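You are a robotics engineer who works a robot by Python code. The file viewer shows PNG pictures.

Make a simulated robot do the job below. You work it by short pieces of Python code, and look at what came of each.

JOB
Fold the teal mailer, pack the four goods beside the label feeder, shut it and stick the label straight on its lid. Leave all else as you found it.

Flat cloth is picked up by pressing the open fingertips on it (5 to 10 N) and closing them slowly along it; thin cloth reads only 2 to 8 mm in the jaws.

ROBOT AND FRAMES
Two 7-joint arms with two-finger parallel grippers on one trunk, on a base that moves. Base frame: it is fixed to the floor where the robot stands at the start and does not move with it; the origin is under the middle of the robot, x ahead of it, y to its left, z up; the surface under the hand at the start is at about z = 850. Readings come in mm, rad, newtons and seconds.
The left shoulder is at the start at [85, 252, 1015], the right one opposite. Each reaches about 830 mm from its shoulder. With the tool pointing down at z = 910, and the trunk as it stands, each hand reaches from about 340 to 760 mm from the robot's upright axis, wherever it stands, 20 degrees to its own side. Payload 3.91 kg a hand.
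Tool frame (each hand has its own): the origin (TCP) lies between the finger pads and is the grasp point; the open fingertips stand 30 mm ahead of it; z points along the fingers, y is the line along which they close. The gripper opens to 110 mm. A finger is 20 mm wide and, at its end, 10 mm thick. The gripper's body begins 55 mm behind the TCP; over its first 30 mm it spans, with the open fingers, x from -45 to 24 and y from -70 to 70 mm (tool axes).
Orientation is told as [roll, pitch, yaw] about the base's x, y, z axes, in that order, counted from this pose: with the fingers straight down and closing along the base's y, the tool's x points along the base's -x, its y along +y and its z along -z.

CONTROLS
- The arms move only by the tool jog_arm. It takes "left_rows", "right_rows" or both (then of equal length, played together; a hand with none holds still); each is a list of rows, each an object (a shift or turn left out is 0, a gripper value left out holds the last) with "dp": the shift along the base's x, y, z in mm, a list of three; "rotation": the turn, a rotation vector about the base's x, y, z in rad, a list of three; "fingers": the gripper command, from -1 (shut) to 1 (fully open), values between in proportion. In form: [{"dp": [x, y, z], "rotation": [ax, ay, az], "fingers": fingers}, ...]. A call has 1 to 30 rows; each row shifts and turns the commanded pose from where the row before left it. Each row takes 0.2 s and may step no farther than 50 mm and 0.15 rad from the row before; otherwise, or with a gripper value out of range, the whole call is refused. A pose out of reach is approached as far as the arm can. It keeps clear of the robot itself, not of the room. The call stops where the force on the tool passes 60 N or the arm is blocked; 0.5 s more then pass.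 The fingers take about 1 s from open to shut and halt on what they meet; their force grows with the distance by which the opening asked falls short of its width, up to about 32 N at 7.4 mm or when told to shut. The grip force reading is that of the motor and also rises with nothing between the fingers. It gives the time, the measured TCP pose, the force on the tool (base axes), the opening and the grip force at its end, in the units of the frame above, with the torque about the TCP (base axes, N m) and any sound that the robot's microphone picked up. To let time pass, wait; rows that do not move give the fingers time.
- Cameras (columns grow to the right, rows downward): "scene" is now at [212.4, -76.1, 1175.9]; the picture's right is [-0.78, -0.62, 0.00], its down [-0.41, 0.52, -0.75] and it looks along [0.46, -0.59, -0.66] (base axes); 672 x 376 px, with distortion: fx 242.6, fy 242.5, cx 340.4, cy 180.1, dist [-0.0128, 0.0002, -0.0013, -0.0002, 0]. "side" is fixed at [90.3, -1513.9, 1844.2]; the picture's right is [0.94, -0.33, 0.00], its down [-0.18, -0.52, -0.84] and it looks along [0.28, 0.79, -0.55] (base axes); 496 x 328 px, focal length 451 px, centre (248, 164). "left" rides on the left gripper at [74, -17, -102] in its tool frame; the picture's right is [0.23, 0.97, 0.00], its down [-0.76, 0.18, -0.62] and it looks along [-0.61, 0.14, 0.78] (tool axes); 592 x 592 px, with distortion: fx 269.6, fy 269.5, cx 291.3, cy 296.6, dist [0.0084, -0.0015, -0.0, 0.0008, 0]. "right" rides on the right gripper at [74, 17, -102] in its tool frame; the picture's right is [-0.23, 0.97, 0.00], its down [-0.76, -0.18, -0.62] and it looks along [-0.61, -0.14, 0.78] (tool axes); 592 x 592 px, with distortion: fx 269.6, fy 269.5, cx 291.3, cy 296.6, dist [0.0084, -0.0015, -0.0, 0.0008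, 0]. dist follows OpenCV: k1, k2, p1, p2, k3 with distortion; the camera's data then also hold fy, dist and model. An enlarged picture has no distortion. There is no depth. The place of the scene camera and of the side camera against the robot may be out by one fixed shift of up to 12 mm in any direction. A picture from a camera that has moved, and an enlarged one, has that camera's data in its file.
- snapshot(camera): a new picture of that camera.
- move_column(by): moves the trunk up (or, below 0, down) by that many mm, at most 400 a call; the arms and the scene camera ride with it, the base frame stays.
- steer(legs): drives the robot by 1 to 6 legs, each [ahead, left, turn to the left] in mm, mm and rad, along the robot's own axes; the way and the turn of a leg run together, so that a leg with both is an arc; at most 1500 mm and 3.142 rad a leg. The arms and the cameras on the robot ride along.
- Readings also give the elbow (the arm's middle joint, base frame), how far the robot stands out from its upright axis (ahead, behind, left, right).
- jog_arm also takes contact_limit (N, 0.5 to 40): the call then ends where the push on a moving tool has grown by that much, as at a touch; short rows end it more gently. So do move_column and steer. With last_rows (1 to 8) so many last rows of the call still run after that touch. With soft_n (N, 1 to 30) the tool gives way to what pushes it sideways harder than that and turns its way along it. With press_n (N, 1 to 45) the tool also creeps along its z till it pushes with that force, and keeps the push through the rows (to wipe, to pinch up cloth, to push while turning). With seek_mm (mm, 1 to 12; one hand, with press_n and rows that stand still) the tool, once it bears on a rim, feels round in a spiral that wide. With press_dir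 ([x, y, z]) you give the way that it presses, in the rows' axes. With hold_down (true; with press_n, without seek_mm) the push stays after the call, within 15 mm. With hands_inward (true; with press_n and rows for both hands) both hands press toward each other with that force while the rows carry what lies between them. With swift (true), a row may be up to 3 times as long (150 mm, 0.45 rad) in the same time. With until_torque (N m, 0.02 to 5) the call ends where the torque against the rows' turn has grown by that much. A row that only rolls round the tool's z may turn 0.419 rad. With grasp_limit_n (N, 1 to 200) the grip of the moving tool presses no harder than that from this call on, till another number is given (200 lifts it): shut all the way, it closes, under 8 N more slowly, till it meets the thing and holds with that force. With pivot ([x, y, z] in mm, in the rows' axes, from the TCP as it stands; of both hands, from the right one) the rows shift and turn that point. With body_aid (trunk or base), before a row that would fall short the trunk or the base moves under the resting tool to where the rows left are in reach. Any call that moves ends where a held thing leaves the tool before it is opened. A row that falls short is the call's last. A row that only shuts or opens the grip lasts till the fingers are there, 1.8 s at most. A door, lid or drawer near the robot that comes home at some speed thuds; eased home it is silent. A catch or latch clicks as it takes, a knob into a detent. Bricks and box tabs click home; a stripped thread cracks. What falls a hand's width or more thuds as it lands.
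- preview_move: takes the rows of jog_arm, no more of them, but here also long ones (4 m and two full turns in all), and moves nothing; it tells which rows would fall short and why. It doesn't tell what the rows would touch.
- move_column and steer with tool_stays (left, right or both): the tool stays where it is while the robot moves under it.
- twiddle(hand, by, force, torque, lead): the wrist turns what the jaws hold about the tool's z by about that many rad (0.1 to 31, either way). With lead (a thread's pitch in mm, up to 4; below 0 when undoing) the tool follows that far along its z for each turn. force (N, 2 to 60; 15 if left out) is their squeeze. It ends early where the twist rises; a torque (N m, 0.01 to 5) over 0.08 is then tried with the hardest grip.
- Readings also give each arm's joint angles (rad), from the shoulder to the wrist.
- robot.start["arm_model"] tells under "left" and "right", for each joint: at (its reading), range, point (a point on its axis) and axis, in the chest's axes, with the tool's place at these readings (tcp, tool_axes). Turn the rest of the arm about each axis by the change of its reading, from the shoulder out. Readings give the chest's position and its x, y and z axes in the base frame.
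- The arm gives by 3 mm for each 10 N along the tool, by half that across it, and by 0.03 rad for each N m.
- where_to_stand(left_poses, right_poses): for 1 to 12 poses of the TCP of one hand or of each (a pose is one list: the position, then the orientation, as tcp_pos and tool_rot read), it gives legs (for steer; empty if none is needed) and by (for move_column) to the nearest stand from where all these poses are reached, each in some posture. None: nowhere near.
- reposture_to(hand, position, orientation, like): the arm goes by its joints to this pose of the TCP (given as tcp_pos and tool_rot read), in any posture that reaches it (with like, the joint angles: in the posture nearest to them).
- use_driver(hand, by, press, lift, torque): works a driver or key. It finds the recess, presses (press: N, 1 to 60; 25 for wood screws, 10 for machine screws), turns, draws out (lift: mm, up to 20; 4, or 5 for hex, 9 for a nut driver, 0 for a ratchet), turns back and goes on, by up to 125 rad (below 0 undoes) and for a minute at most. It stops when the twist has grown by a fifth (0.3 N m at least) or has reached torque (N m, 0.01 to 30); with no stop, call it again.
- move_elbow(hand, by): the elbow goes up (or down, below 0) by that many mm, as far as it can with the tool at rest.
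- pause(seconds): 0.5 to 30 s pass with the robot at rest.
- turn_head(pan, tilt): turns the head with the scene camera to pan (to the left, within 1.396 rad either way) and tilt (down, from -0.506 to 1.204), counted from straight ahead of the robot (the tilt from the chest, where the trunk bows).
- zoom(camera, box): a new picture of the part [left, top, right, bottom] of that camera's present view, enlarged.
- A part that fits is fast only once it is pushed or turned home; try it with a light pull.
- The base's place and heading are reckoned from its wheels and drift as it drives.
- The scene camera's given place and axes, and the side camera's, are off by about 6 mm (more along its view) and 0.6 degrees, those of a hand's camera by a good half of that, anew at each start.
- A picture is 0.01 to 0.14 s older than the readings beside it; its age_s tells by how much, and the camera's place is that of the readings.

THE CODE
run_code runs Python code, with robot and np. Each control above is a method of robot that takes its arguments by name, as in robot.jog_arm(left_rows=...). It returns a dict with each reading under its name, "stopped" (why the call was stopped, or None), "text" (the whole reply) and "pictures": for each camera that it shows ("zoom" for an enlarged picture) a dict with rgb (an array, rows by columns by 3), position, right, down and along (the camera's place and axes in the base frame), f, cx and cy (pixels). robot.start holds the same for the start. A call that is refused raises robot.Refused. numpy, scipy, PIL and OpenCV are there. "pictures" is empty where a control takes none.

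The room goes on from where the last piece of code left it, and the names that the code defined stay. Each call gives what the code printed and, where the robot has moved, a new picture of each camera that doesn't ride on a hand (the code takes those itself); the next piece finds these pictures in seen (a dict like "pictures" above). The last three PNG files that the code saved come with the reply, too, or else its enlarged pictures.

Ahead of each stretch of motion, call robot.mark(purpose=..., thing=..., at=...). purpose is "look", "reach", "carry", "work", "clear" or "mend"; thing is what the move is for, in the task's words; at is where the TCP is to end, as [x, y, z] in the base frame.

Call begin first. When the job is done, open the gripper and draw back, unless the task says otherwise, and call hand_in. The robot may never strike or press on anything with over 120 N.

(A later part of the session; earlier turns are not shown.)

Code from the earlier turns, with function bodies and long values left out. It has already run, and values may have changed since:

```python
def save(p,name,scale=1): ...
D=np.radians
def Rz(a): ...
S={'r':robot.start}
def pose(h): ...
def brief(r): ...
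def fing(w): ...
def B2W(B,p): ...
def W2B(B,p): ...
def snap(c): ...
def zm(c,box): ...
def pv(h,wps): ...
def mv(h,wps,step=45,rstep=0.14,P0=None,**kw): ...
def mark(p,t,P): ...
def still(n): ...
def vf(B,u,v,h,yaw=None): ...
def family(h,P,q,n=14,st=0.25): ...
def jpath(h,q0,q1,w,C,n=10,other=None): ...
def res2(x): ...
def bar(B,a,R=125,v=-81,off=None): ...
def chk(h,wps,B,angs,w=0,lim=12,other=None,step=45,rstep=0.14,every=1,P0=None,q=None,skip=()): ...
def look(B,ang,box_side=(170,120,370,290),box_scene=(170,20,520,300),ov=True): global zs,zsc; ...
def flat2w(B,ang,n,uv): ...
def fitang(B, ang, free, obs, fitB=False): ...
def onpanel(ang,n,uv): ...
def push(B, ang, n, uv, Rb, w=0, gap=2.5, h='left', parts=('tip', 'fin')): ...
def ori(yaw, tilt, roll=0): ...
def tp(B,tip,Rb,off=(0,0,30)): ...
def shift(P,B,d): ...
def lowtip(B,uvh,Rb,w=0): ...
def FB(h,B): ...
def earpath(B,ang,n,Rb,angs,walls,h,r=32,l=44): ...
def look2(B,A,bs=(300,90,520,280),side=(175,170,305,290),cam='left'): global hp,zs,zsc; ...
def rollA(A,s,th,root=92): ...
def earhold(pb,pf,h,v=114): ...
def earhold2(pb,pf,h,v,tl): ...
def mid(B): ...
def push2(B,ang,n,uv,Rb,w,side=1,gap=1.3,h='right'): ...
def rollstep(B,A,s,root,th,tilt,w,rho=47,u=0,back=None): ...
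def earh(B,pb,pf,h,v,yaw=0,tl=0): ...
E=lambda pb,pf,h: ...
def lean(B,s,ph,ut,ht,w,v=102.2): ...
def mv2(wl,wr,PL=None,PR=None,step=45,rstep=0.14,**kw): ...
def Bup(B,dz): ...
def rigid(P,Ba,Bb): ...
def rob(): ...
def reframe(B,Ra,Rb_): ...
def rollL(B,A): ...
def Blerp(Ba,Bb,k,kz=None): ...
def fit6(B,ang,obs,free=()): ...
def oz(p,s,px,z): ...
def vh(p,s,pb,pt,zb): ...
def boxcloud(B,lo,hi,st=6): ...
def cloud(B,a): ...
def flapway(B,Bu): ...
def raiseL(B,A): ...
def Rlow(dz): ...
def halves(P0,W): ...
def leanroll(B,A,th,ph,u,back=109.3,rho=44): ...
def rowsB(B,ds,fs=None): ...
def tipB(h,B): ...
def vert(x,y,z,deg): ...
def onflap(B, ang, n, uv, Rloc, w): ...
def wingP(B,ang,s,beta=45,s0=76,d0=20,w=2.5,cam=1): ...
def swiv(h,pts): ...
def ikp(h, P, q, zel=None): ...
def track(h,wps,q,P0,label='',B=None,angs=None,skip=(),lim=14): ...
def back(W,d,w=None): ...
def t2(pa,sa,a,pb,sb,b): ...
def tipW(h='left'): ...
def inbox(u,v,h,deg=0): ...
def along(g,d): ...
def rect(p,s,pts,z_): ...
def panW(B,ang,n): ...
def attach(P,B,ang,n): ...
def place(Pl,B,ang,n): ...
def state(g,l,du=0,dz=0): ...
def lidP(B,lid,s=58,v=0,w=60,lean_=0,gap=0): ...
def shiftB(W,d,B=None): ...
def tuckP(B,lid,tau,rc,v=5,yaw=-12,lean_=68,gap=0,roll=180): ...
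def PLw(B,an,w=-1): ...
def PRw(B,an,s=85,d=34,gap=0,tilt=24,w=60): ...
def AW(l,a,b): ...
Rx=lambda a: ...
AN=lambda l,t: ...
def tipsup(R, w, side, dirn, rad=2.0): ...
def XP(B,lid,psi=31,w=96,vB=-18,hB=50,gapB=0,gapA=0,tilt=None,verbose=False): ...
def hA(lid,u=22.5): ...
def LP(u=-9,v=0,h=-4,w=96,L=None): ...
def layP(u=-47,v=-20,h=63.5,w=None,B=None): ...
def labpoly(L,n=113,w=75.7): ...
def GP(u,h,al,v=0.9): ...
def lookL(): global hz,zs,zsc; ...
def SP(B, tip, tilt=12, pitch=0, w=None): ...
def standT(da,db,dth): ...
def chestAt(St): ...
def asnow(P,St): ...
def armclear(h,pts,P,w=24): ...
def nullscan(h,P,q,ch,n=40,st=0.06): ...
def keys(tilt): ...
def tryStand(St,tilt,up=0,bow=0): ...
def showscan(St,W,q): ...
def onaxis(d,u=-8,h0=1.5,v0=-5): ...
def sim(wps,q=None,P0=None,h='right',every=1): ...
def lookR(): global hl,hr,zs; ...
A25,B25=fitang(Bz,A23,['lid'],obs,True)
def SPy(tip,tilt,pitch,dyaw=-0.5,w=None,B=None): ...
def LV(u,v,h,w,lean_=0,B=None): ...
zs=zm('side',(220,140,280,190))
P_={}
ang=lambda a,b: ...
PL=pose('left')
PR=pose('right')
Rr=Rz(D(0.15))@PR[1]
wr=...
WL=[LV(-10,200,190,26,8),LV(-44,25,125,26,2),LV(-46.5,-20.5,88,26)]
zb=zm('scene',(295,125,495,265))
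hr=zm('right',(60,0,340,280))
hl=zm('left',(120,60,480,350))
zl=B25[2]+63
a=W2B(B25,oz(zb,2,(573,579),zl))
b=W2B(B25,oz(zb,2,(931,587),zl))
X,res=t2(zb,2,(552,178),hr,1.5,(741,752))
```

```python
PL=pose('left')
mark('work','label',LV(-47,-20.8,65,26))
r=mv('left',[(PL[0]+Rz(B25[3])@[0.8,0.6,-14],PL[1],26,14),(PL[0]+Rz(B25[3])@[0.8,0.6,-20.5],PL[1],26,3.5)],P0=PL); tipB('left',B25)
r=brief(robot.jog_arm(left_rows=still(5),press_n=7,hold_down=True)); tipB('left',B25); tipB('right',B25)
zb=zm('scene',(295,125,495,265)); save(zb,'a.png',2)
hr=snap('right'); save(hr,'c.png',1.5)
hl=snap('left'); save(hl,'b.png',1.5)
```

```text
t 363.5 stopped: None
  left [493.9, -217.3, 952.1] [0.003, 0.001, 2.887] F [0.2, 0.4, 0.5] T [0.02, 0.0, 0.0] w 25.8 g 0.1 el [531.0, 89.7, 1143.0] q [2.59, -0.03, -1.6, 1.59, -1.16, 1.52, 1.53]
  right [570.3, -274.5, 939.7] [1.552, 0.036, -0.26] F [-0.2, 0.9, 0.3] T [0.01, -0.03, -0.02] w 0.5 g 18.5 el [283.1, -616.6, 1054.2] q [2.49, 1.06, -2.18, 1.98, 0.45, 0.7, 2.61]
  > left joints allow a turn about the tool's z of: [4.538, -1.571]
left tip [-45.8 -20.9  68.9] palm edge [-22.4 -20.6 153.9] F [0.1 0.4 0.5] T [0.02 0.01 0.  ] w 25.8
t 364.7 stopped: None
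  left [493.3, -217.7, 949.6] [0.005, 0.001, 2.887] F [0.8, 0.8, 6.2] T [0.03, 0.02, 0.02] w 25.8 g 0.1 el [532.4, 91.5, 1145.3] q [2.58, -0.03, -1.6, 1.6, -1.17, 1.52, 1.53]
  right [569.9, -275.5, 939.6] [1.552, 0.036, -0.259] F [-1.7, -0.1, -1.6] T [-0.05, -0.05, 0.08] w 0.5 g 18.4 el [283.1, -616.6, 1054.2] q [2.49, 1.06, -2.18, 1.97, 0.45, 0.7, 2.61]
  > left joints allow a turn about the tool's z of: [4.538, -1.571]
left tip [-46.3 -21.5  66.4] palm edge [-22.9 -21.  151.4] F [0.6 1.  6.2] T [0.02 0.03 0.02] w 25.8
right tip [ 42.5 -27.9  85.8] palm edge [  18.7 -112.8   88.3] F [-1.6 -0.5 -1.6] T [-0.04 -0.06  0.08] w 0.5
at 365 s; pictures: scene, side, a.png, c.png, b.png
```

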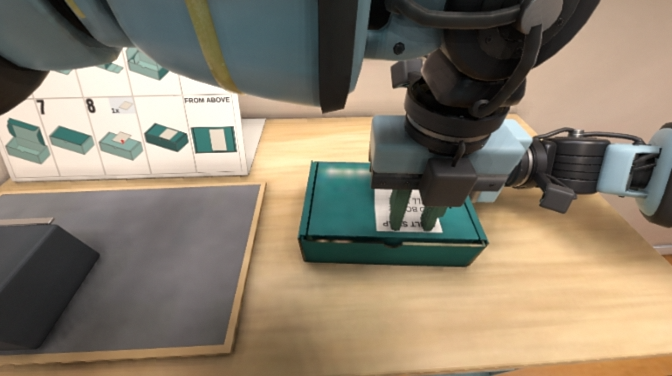

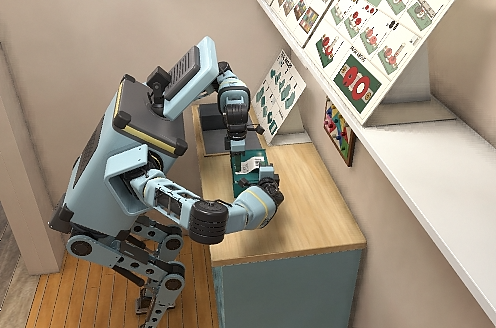

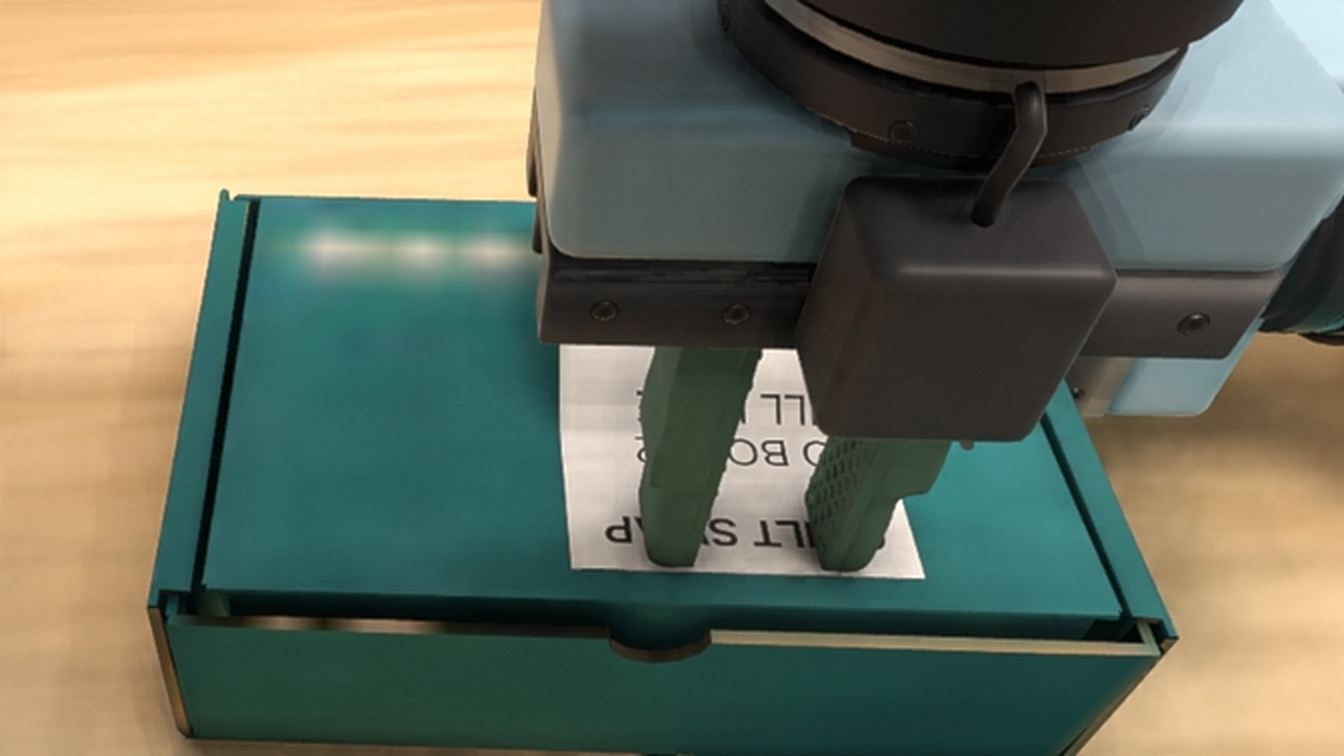

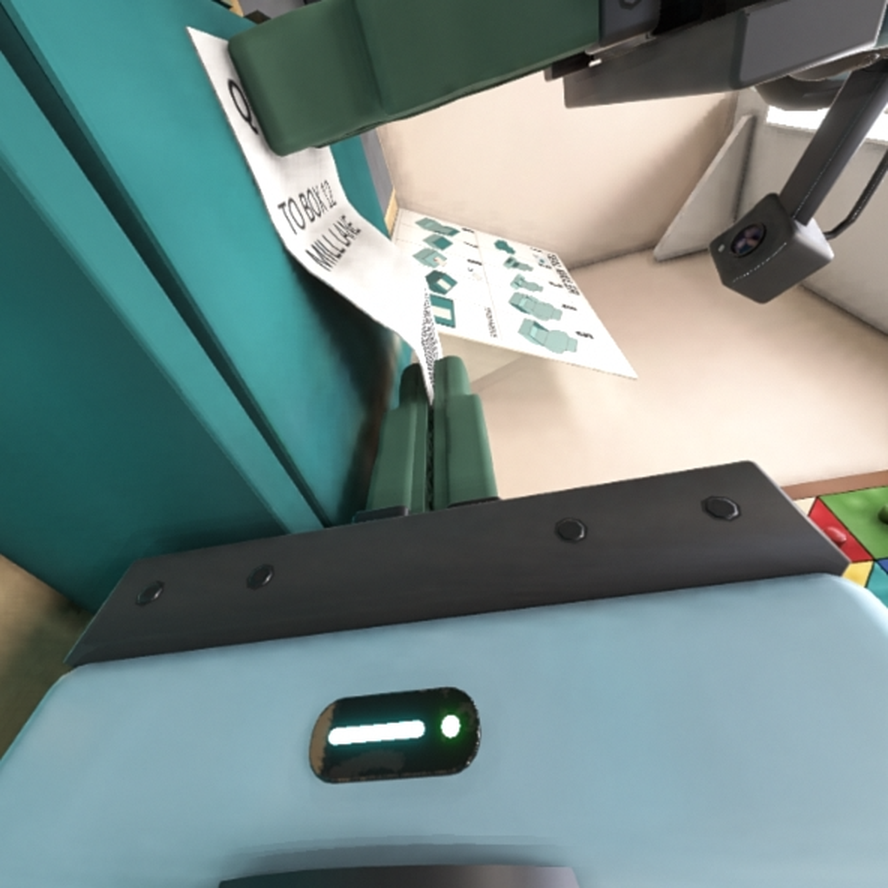

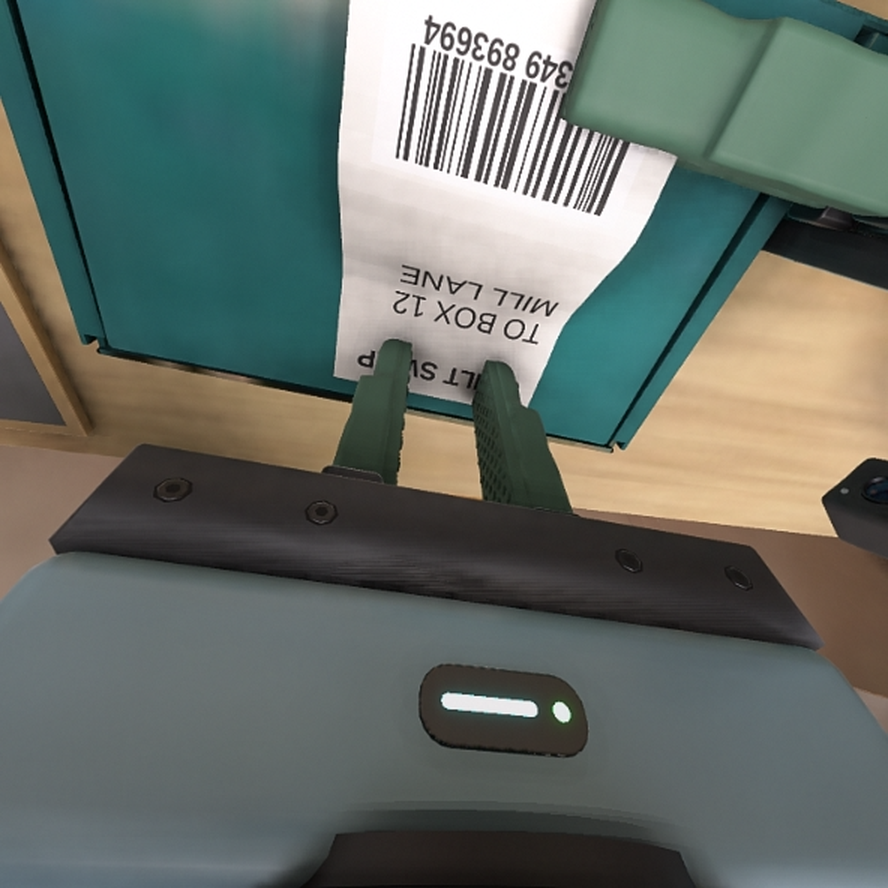

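```python
mark('clear','label',SPy((82,-32,56),12,0,0))
r=brief(robot.jog_arm(right_rows=[{'dp':[0,0,0],'fingers':fing(7)},{'dp':[0,0,0]}],grasp_limit_n=200)); tipB('right',B25)
if S['r']['right_width']>5:
    PR=pose('right')
    wr=[(PR[0]+Rz(B25[3])@[10,0,1.5],PR[1],7,10),(PR[0]+Rz(B25[3])@[30,-1,3],PR[1],7,10),SPy((85,-32,84),4,-1,0,7),(*SPy((83,-33,56),12,0,0,7),15)]
    q=chk('right',wr,B25,A25,w=7,lim=12,other=('left',pose('left'),26))
    r=mv('right',wr,P0=PR); tipB('left',B25); tipB('right',B25); PRc=wr[-1]
hr=snap('right'); save(hr,'c.png',1.5)
hl=snap('left'); save(hl,'b.png',1.5)
zs=zm('side',(220,140,280,190)); save(zs,'a.png',2)
```

```text
t 365.5 stopped: None
  left [493.3, -217.8, 949.5] [0.003, -0.001, 2.887] F [0.8, -0.8, 6.9] T [0.07, 0.01, 0.01] w 26.2 g 0.1 el [532.4, 91.5, 1145.3] q [2.58, -0.04, -1.6, 1.6, -1.17, 1.52, 1.53]
  right [569.4, -273.9, 940.7] [1.552, 0.036, -0.259] F [1.0, 0.3, 0.8] T [0.02, -0.06, -0.01] w 7.1 g 0.1 el [283.1, -616.6, 1054.2] q [2.49, 1.06, -2.18, 1.97, 0.45, 0.7, 2.61]
  > right joints allow a turn about the tool's z of: [0.524, -6.283]
right tip [ 41.6 -26.5  86.9] palm edge [  17.8 -111.4   89.4] F [0.9 0.5 0.8] T [ 0.03 -0.05 -0.01] w 7.1
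1 [ 47. -26.  88.] q [2.5, 1.0, -2.2, 2.0, 0.5, 0.7, 2.6]  body/sideR:6 body/stripR:6 fin-/lid:6 fin-/inR:7 fin-/stripR:7 fin-/sideR:7
2 [ 52. -26.  88.] q [2.5, 1.0, -2.2, 1.9, 0.5, 0.7, 2.6]  body/sideR:6 body/stripR:6 fin-/lid:7 fin-/inR:8 fin-/stripR:8 fin-/sideR:8
3 [ 58. -27.  89.] q [2.5, 1.0, -2.2, 1.9, 0.5, 0.7, 2.6]  body/stripR:6 body/sideR:6 fin-/lid:8 fin-/back:8 fin-/sideR:8 fin-/inR:8
4 [ 65. -27.  89.] q [2.5, 1.0, -2.2, 1.9, 0.5, 0.7, 2.6]  body/sideR:7 body/stripR:7 fin-/back:8 fin-/lid:8 fin-/sideR:9 fin-/inR:9
5 [ 72. -27.  90.] q [2.5, 1.0, -2.2, 1.9, 0.5, 0.8, 2.6]  body/sideR:7 body/stripR:7 fin-/back:9 fin-/lid:9 body/eBR:9 body/back:9
6 [ 85. -32.  84.] q [2.5, 1.0, -2.2, 1.8, 0.4, 0.8, 2.7]  fin-/lid:8 fin-/back:8 fin-/sideR:10 fin-/wingR:11 tip-/back:11 tip-/lid:11
7 [ 84. -32.  70.] q [2.5, 1.0, -2.2, 1.8, 0.4, 0.8, 2.7]  fin-/back:6 fin-/lid:6 fin-/eBR:6 fin-/sideR:6 tip-/lid:7 tip-/back:7
8 [ 83. -33.  56.] q [2.6, 0.9, -2.3, 1.8, 0.3, 0.7, 2.7]  fin-/lid:5 fin-/back:5 fin-/eBR:5 fin-/sideR:5 fin+/back:5 fin+/lid:5
t 367.6 stopped: None
  left [493.8, -217.9, 949.5] [0.003, 0.001, 2.887] F [2.0, -0.5, 6.4] T [0.07, -0.02, 0.0] w 26.3 g 0.2 el [532.4, 91.5, 1145.3] q [2.59, -0.04, -1.6, 1.6, -1.17, 1.52, 1.53]
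  right [608.5, -291.3, 913.4] [1.365, -0.002, -0.254] F [-0.4, 0.4, -0.7] T [-0.01, -0.01, 0.02] w 7.1 g 0.1 el [309.4, -599.6, 1076.2] q [2.56, 0.94, -2.27, 1.81, 0.3, 0.73, 2.73]
  > right joints allow a turn about the tool's z of: [0.524, -6.283]
left tip [-45.8 -21.5  66.3] palm edge [-22.4 -21.2 151.3] F [2.1 0.  6.4] T [ 0.07 -0.    0.  ] w 26.3
right tip [ 83.7 -34.1  54.1] palm edge [  60.3 -117.3   71.4] F [-0.5  0.3 -0.7] T [-0.01 -0.01  0.02] w 7.1
at 368 s; pictures: scene, side, c.png, b.png, a.png
```

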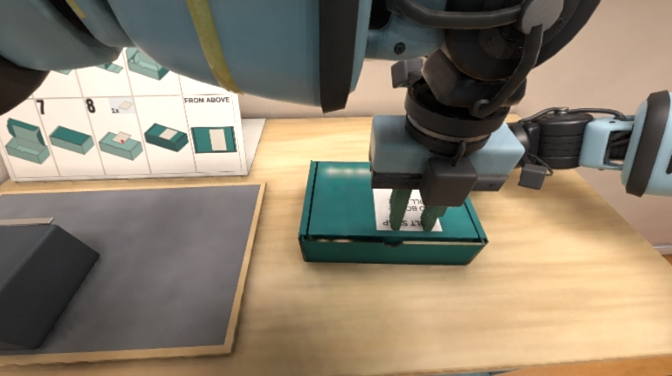

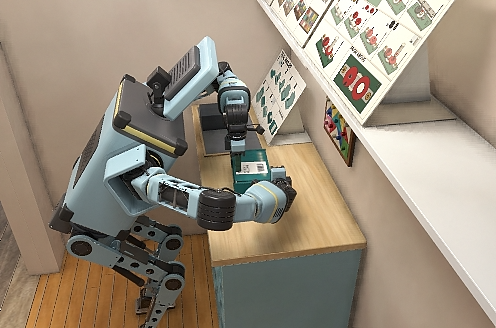

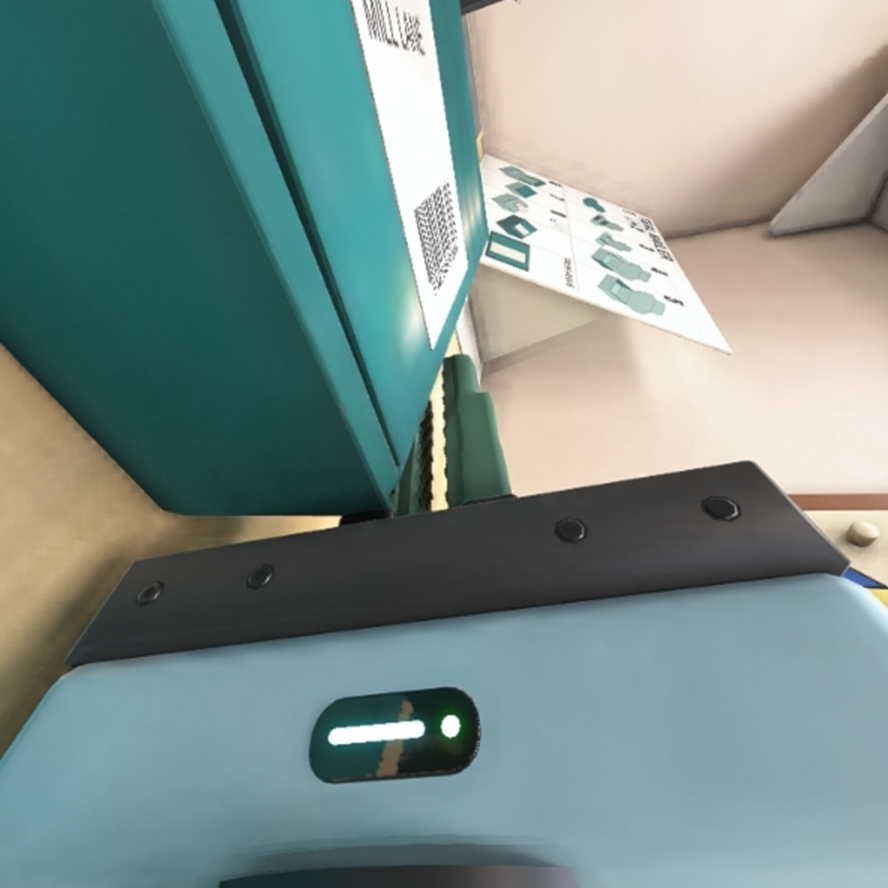

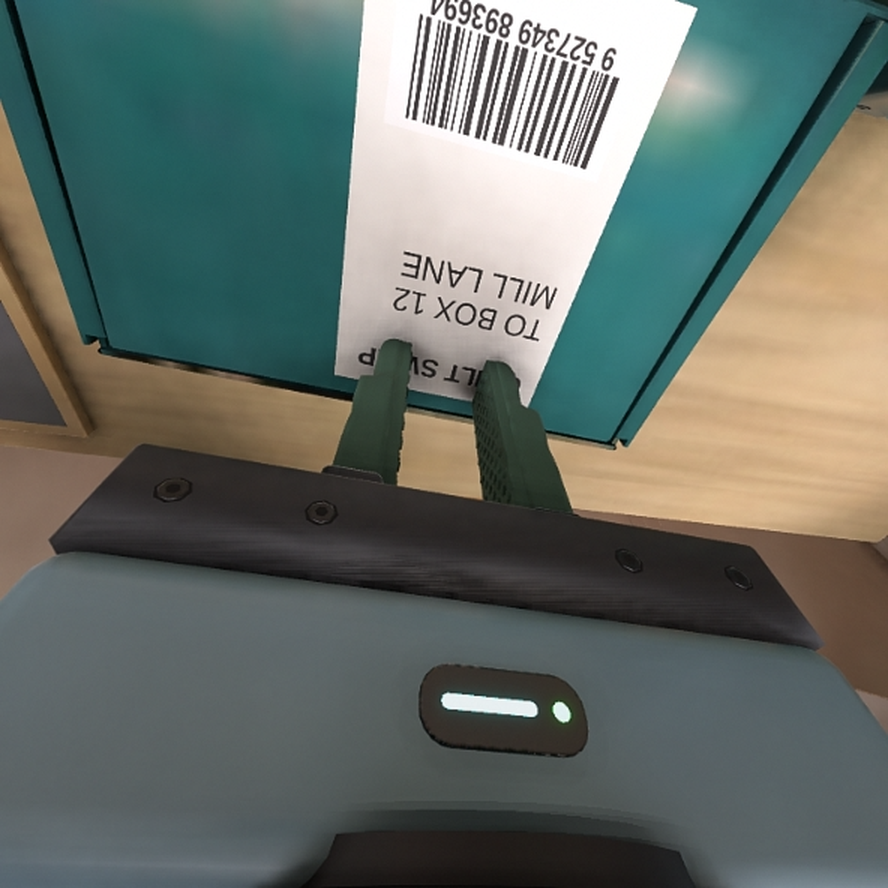

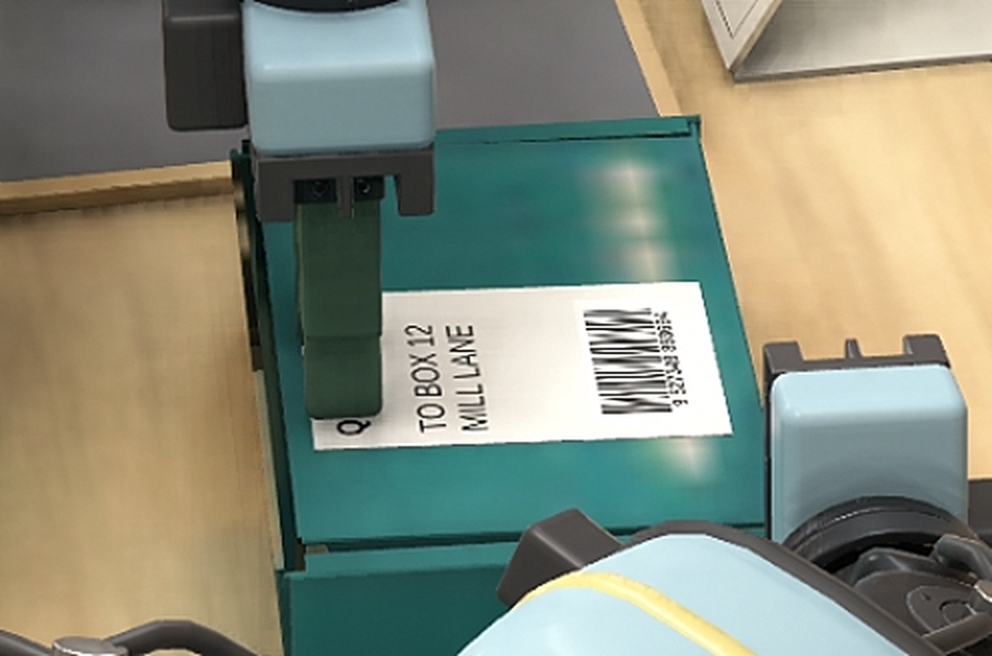

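```python
import inspect
print(tipB('left',B25), tipB('right',B25))
print(S['r']['text'])
```

```text
left tip [-45.8 -21.5  66.3] palm edge [-22.4 -21.2 151.3] F [2.1 0.  6.4] T [ 0.07 -0.    0.  ] w 26.3
right tip [ 83.7 -34.1  54.1] palm edge [  60.3 -117.3   71.4] F [-0.5  0.3 -0.7] T [-0.01 -0.01  0.02] w 7.1
None None
time_s: 367.6
left_tcp_pos: [493.8, -217.9, 949.5]
left_tool_rot: [0.003, 0.001, 2.887]
left_force: [2.0, -0.5, 6.4]
left_still pressing with: 7
left_ft_torque: [0.07, -0.02, 0.0]
left_width: 26.3
left_grip_force: 0.2
left_joint angles: [2.587, -0.035, -1.604, 1.595, -1.169, 1.517, 1.532]
left_elbow: [532.4, 91.5, 1145.3]
right_tcp_pos: [608.5, -291.3, 913.4]
right_tool_rot: [1.365, -0.002, -0.254]
right_force: [-0.4, 0.4, -0.7]
right_ft_torque: [-0.01, -0.01, 0.02]
right_width: 7.1
right_grip_force: 0.1
right_joint angles: [2.557, 0.944, -2.269, 1.808, 0.304, 0.728, 2.733]
right_elbow: [309.4, -599.6, 1076.2]
right joints allow a turn about the tool's z of: [0.524, -6.283]
trunk travel left (down, up): [-275.0, 240.0]
robot x, y, heading: [116.4, -50.6, -0.174]
stands out: [571.0, 319.0, 309.0, 588.0]
chest position: [179.9, -62.0, 1026.9]
chest axes: [[0.807, -0.1427, -0.573], [0.1741, 0.9847, 0.0], [0.5642, -0.0997, 0.8196]]
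head pan, tilt: [-0.051, 0.799]
at 368 s; pictures: none, as the robot has not moved
```

```python
pl=snap('left'); save(pl,'a.png',1.5)
ps=zm('scene',(295,125,495,265)); save(ps,'b.png')
pr=snap('right'); save(pr,'c.png',1.5)
```

```text
at 368 s; pictures: a.png, b.png, c.png
```

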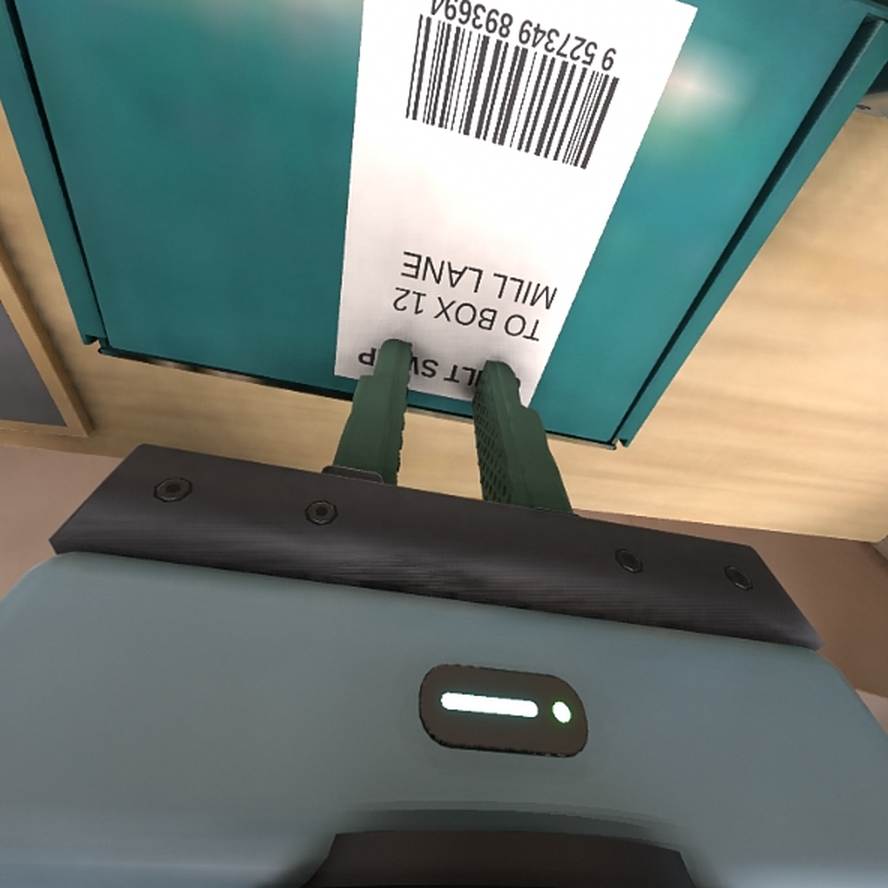

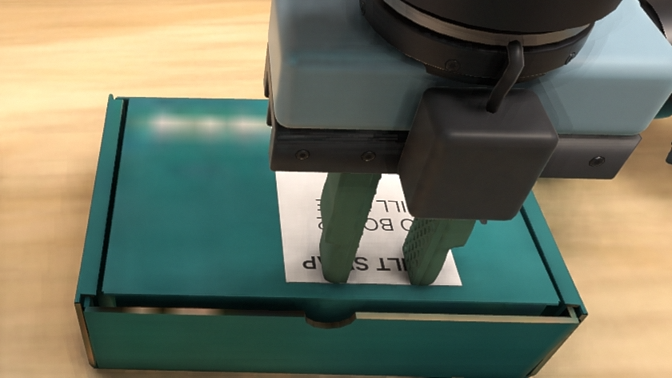

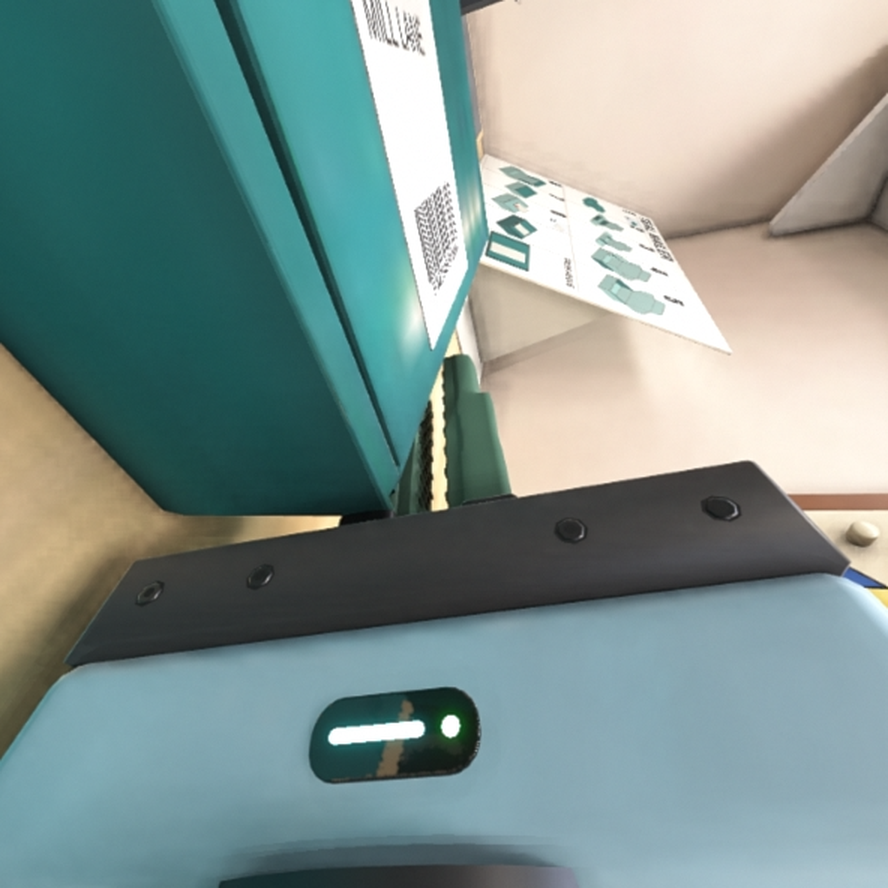

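```python
print(pv('left',[LV(50,-21.5,66.3,26)]))
```

```text
every row is in reach
at 368 s; pictures: scene, side
```

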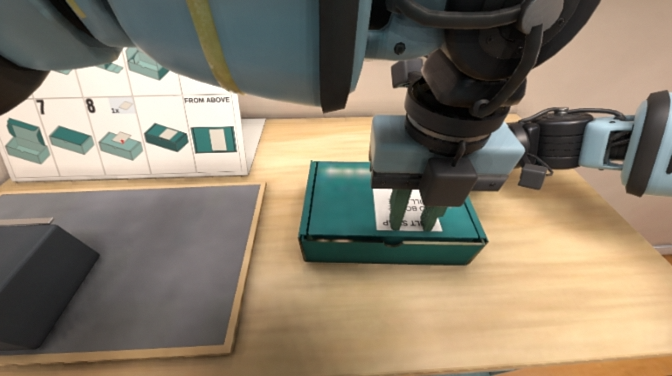

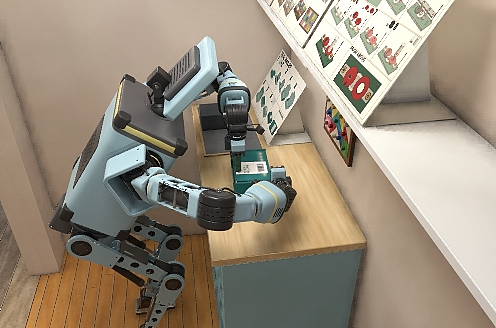

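```python
try:
    chk('left',[LV(50,-21.5,66.3,26)],B25,A25,w=26,lim=40,other=(pose('right'),7),step=25)
except Exception as e: print('err',e)
p=zm('scene',(170,85,250,185)); save(p,'a.png')
```

```text
err gpts() missing 1 required positional argument: 'w'
at 368 s; pictures: a.png
```

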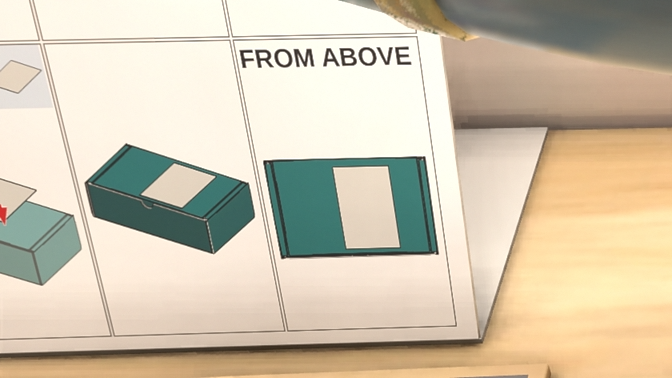

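```python
for w in (26,60,0):
    print('w',w)
    chk('left',[LV(50,-21.5,66.3,w)],B25,A25,w=w,lim=45,other=('right',pose('right'),7),step=50,skip=('lid','Lid','top'))
```

```text
w 26
1 [  2. -21.  66.] q [2.6, -0.1, -1.6, 1.4, -1.2, 1.5, 1.4]  
2 [ 50. -22.  66.] q [2.5, -0.1, -1.6, 1.2, -1.2, 1.6, 1.2]  tip+/back:8 tip-/back:8 tip+/o_tip+:14 tip+/o_fin+:16 fin+/o_fin+:19 tip+/o_tip-:19
w 60
1 [  2. -21.  66.] q [2.6, -0.1, -1.6, 1.4, -1.2, 1.5, 1.4]  tip+/wingR:35 tip+/inR:38 tip+/stripR:38 fin+/wingR:41 fin+/inR:44 fin+/stripR:44
2 [ 50. -22.  66.] q [2.5, -0.1, -1.6, 1.2, -1.2, 1.6, 1.2]  tip+/back:8 tip-/back:8 tip+/o_fin+:13 tip+/o_tip+:14 tip+/o_fin-:17 fin+/o_fin+:17
w 0
1 [  2. -21.  66.] q [2.6, -0.1, -1.6, 1.4, -1.2, 1.5, 1.4]  
2 [ 50. -22.  66.] q [2.5, -0.1, -1.6, 1.2, -1.2, 1.6, 1.2]  tip+/back:8 tip-/back:8 tip+/o_tip+:14 tip-/o_tip+:17 tip+/o_tip-:21 tip-/o_tip-:25
at 368 s; pictures: none, as the robot has not moved
```

```python
mark('work','label',LV(50,-21.5,66.3,26))
r=brief(robot.jog_arm(left_rows=rowsB(B25,[(5,0,0)]+[(9,0,0)]*10+[(0,0,0)]),press_n=6))
tipB('left',B25); tipB('right',B25)
pl=snap('left'); save(pl,'a.png',1.5)
ps=zm('scene',(295,125,495,265)); save(ps,'b.png')
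pr=snap('right'); save(pr,'c.png',1.5)
```

```text
t 370.2 stopped: None
  left [584.4, -242.1, 948.8] [0.0, -0.003, 2.889] F [-2.6, 0.0, 5.4] T [0.08, 0.12, 0.01] w 26.3 g 0.1 el [531.9, 61.3, 1120.9] q [2.52, -0.12, -1.64, 1.2, -1.21, 1.59, 1.23]
  right [608.7, -289.7, 914.6] [1.365, -0.002, -0.255] F [2.5, -0.4, -0.4] T [0.01, -0.02, -0.05] w 7.1 g 0.0 el [308.1, -601.7, 1074.3] q [2.56, 0.94, -2.27, 1.81, 0.3, 0.73, 2.74]
  > left joints allow a turn about the tool's z of: [4.189, -1.92]
left tip [ 47.9 -21.9  65.6] palm edge [ 71.6 -21.9 150.5] F [-2.5 -0.7  5.4] T [0.05 0.14 0.01] w 26.3
right tip [ 83.5 -32.5  55.3] palm edge [  60.  -115.7   72.6] F [ 2.5  0.2 -0.4] T [ 0.01 -0.02 -0.05] w 7.1
at 370 s; pictures: scene, side, a.png, b.png, c.png
```

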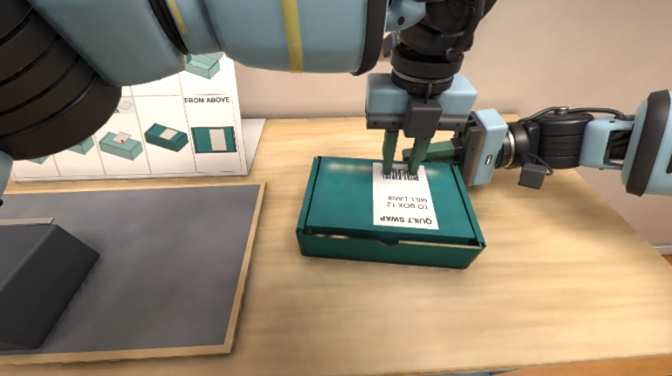

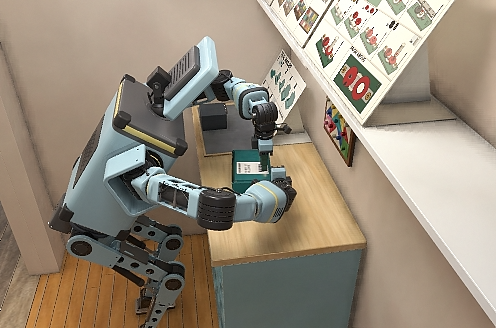

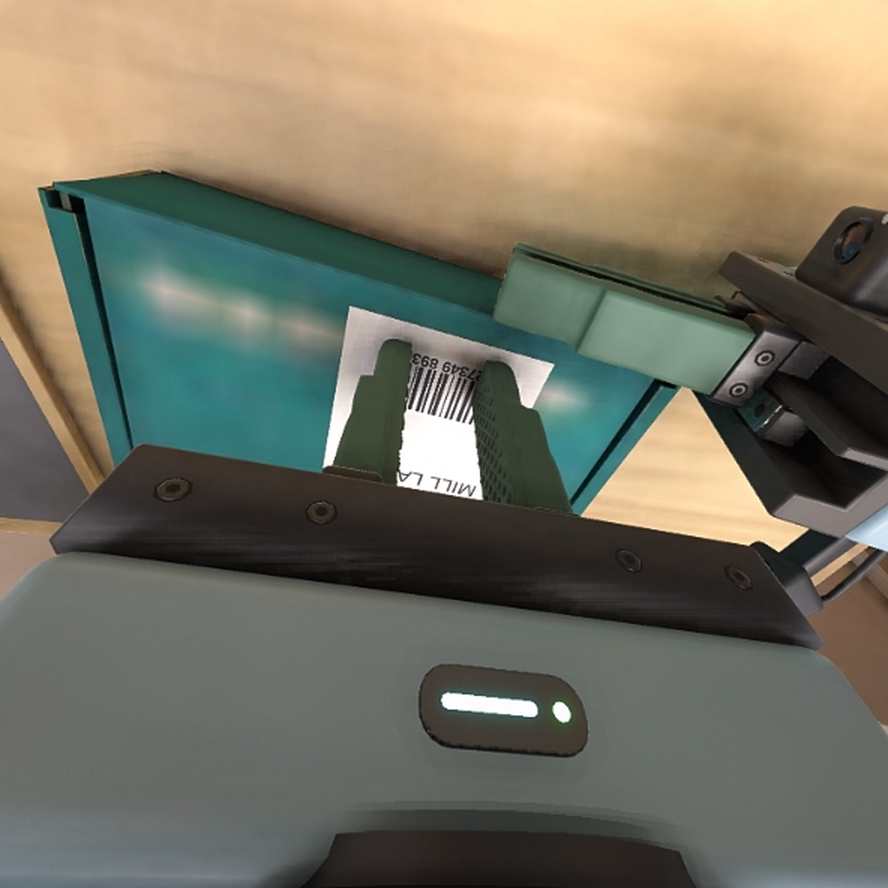

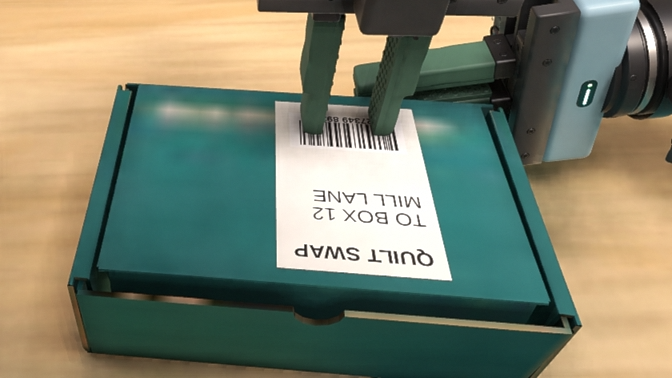

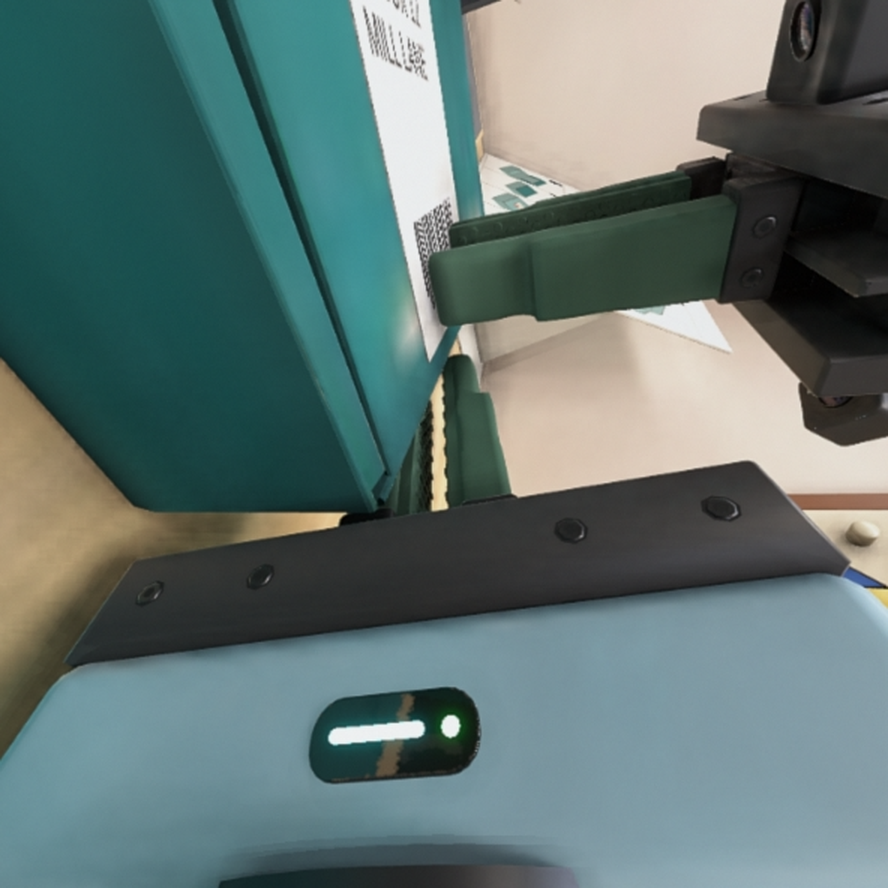

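```python
print(A25,B25)
p1=zm('scene',(290,205,370,265)); save(p1,'a.png')
p2=zm('scene',(420,215,500,275)); save(p2,'b.png')
p3=zm('side',(220,140,280,190)); save(p3,'c.png')
```

```text
{'back': 88.5, 'front': 88, 'lid': 91.7, 'tuck': 88, 'eFR': 90, 'eBR': 90, 'eFL': 90, 'eBL': 90, 'sideR': 90, 'stripR': 90, 'inR': 90, 'sideL': 90, 'stripL': 90, 'inL': 90, 'wingL': 90, 'wingR': 90} (np.float64(543.5205044735696), np.float64(-208.76193784284948), 853.2, np.float64(-0.2552828849855281))
at 370 s; pictures: a.png, b.png, c.png
```

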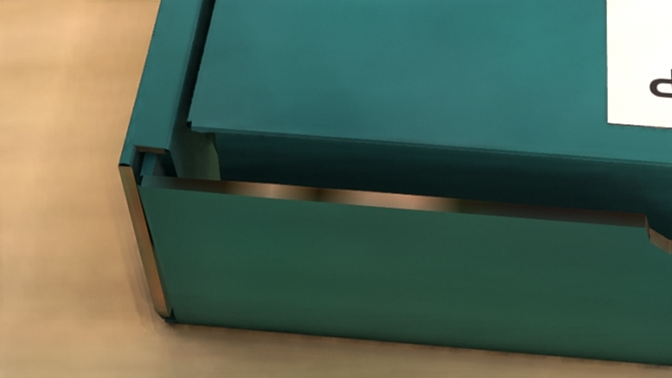

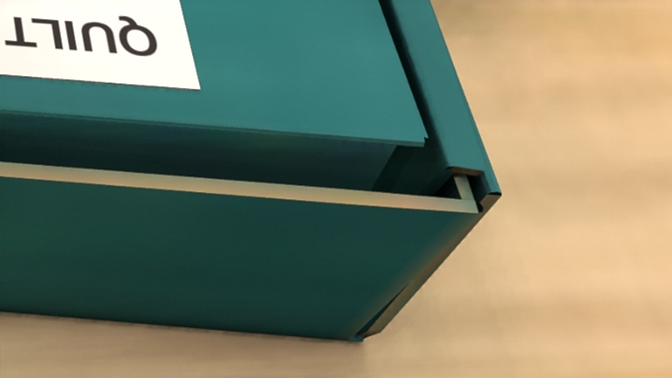

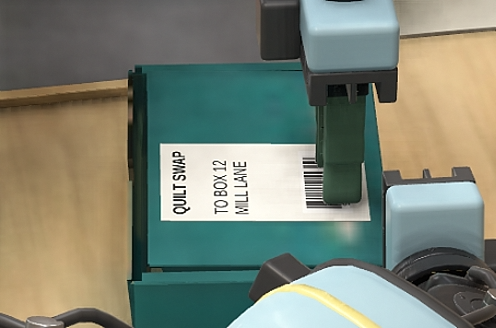

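```python
zl=853.2+65.3
C=[W2B(B25,oz(ps,1,px,zl)) for px in [(277,267),(452,280),(412,109),(275,101)]]
print(np.round(C,1))
print('front edge',ang(C[0],C[1]),'back edge',ang(C[3],C[2]))
# left cam
CL=[W2B(B25,oz(pl,1.5,px,zl)) for px in [(350,307),(554,364),(324,467),(85,196),(668,386)]]
print(np.round(CL,1), ang(CL[0],CL[1]), ang(CL[3],CL[4]))
# box front bottom corners
F=[W2B(B25,oz(p1,1,(170,320),853.2)),W2B(B25,oz(p2,1,(358,339),853.2))]
print(np.round(F,1),ang(F[0],F[1]))
T=[W2B(B25,oz(p1,1,(120,165),853.2+65)),W2B(B25,oz(p2,1,(499,195),853.2+65))]
print(np.round(T,1),ang(T[0],T[1]))
Lf=[W2B(B25,oz(p1,1,(189,124),zl)),W2B(B25,oz(p2,1,(427,139),zl))]
print(np.round(Lf,1),ang(Lf[0],Lf[1]))
```

```text
[[-47.2  20.9  65.3]
 [-51.3 -54.5  65.3]
 [ 58.9 -60.   65.3]
 [ 62.9  15.1  65.3]]
front edge -3.1468388738813617 back edge -3.0852025549729434
[[  69.3   15.2   65.3]
 [  65.8  -57.7   65.3]
 [  -3.9   19.3   65.3]
 [  83.    90.1   65.3]
 [  67.3 -101.9   65.3]] -2.7275567459637426 -4.684221420273042
[[ -57.   109.3    0. ]
 [ -68.9 -101.9    0. ]] -3.23568399160196
[[ -59.4  111.2   65. ]
 [ -71.6 -102.1   65. ]] -3.2770288747486087
[[-50.3  99.6  65.3]
 [-60.9 -93.2  65.3]] -3.138180565522827
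at 370 s; pictures: none, as the robot has not moved
```

```python
o=B2W(B25,np.array([9.1,2.7,0.]))
B26=(o[0],o[1],853.2,B25[3]+D(-3.1))
tipB('left',B26); tipB('right',B26)
mark('work','label',LV(47,-21,66.3,26,B=B26))
r=brief(robot.jog_arm(left_rows=rowsB(B26,[(5,0,0),(3,0,0)]),press_n=6))
tipB('left',B26)
u0=W2B(B26,pose('left')[0])
wps=[LV(u0[0]-2,u0[1],76,26,B=B26)+(11,),LV(-40,-21,77,53,B=B26)+(30,),LV(-45,-21,70,53,B=B26)+(9,),LV(-45,-21,67,53,B=B26)]
mark('reach','label',wps[-1])
r=mv('left',wps)
tipB('left',B26); tipB('right',B26)
pl=snap('left'); save(pl,'a.png',1.5)
ps=zm('scene',(295,125,495,265)); save(ps,'b.png')
```

```text
left tip [ 40.1 -22.5  65.6] palm edge [ 63.8 -21.2 150.5] F [-2.5 -0.8  5.4] T [0.04 0.14 0.01] w 26.3
right tip [ 76.2 -31.1  55.3] palm edge [  57.2 -115.5   72.6] F [ 2.5  0.4 -0.4] T [ 0.02 -0.02 -0.05] w 7.1
t 371.1 stopped: None
  left [593.3, -244.3, 946.1] [0.0, -0.001, 2.889] F [-2.2, 0.0, 5.9] T [0.09, 0.13, 0.03] w 25.8 g 0.1 el [528.9, 58.9, 1120.7] q [2.52, -0.13, -1.65, 1.16, -1.22, 1.6, 1.21]
  right [608.5, -289.5, 914.7] [1.365, -0.002, -0.255] F [1.2, -0.2, -0.6] T [0.0, 0.04, -0.02] w 7.1 g 0.1 el [308.1, -601.7, 1074.3] q [2.56, 0.94, -2.27, 1.81, 0.3, 0.73, 2.74]
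  > left joints allow a turn about the tool's z of: [4.189, -1.92]
left tip [ 49.3 -21.9  62.9] palm edge [ 72.8 -20.5 147.9] F [-2.1 -0.7  5.9] T [0.05 0.15 0.03] w 25.8
t 372.9 stopped: None
  left [503.5, -214.0, 950.9] [-0.002, 0.001, 2.829] F [0.3, -0.7, -1.0] T [-0.02, 0.0, -0.04] w 53.1 g 0.0 el [534.7, 93.1, 1138.8] q [2.57, -0.02, -1.59, 1.58, -1.19, 1.54, 1.45]
  right [608.7, -289.6, 914.4] [1.365, -0.002, -0.254] F [-0.3, -0.2, 0.3] T [0.03, 0.0, -0.02] w 7.1 g 0.0 el [308.1, -601.7, 1074.3] q [2.56, 0.94, -2.27, 1.81, 0.3, 0.73, 2.74]
  > left joints allow a turn about the tool's z of: [4.538, -1.745]
left tip [-45.4 -20.3  67.7] palm edge [-22.  -20.5 152.7] F [ 0.5 -0.6 -1. ] T [-0.02 -0.01 -0.04] w 53.1
right tip [ 76.1 -31.   55.1] palm edge [  57.3 -115.4   72.4] F [-0.2 -0.3  0.3] T [ 0.03  0.01 -0.02] w 7.1
at 373 s; pictures: scene, side, a.png, b.png
```

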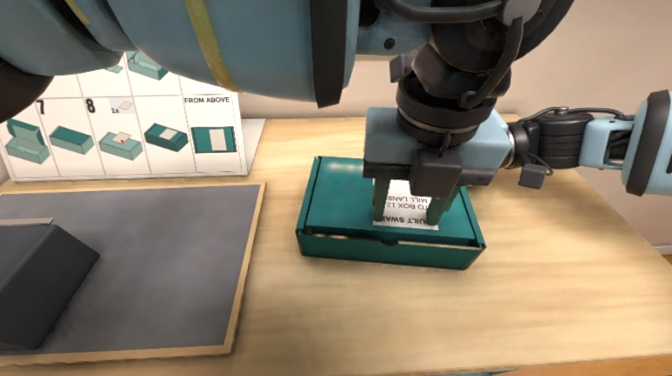

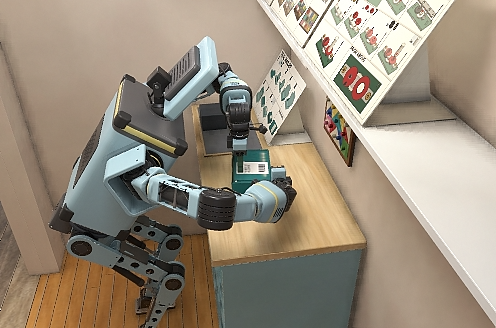

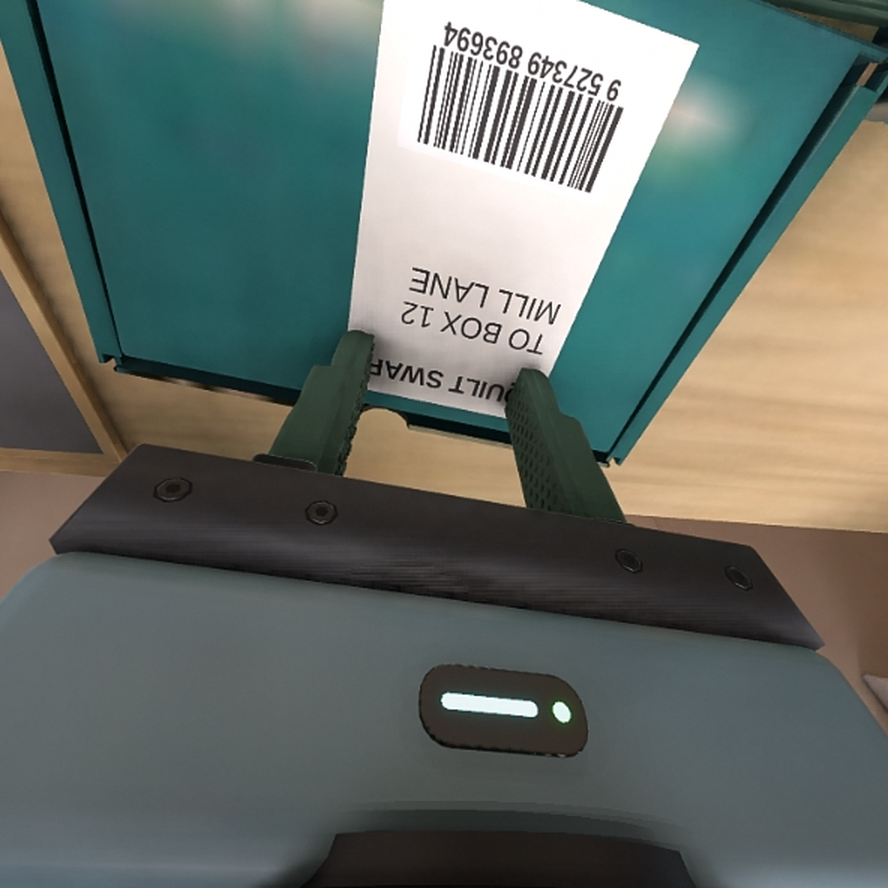

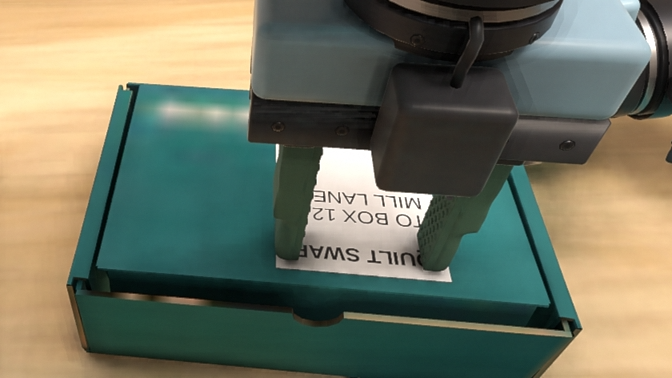

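```python
pa=zm('left',(480,0,592,112)); save(pa,'a.png')
pb=zm('left',(40,190,200,300)); save(pb,'b.png')
pr=snap('right'); save(pr,'c.png',1.5)
```

```text
at 373 s; pictures: a.png, b.png, c.png
```

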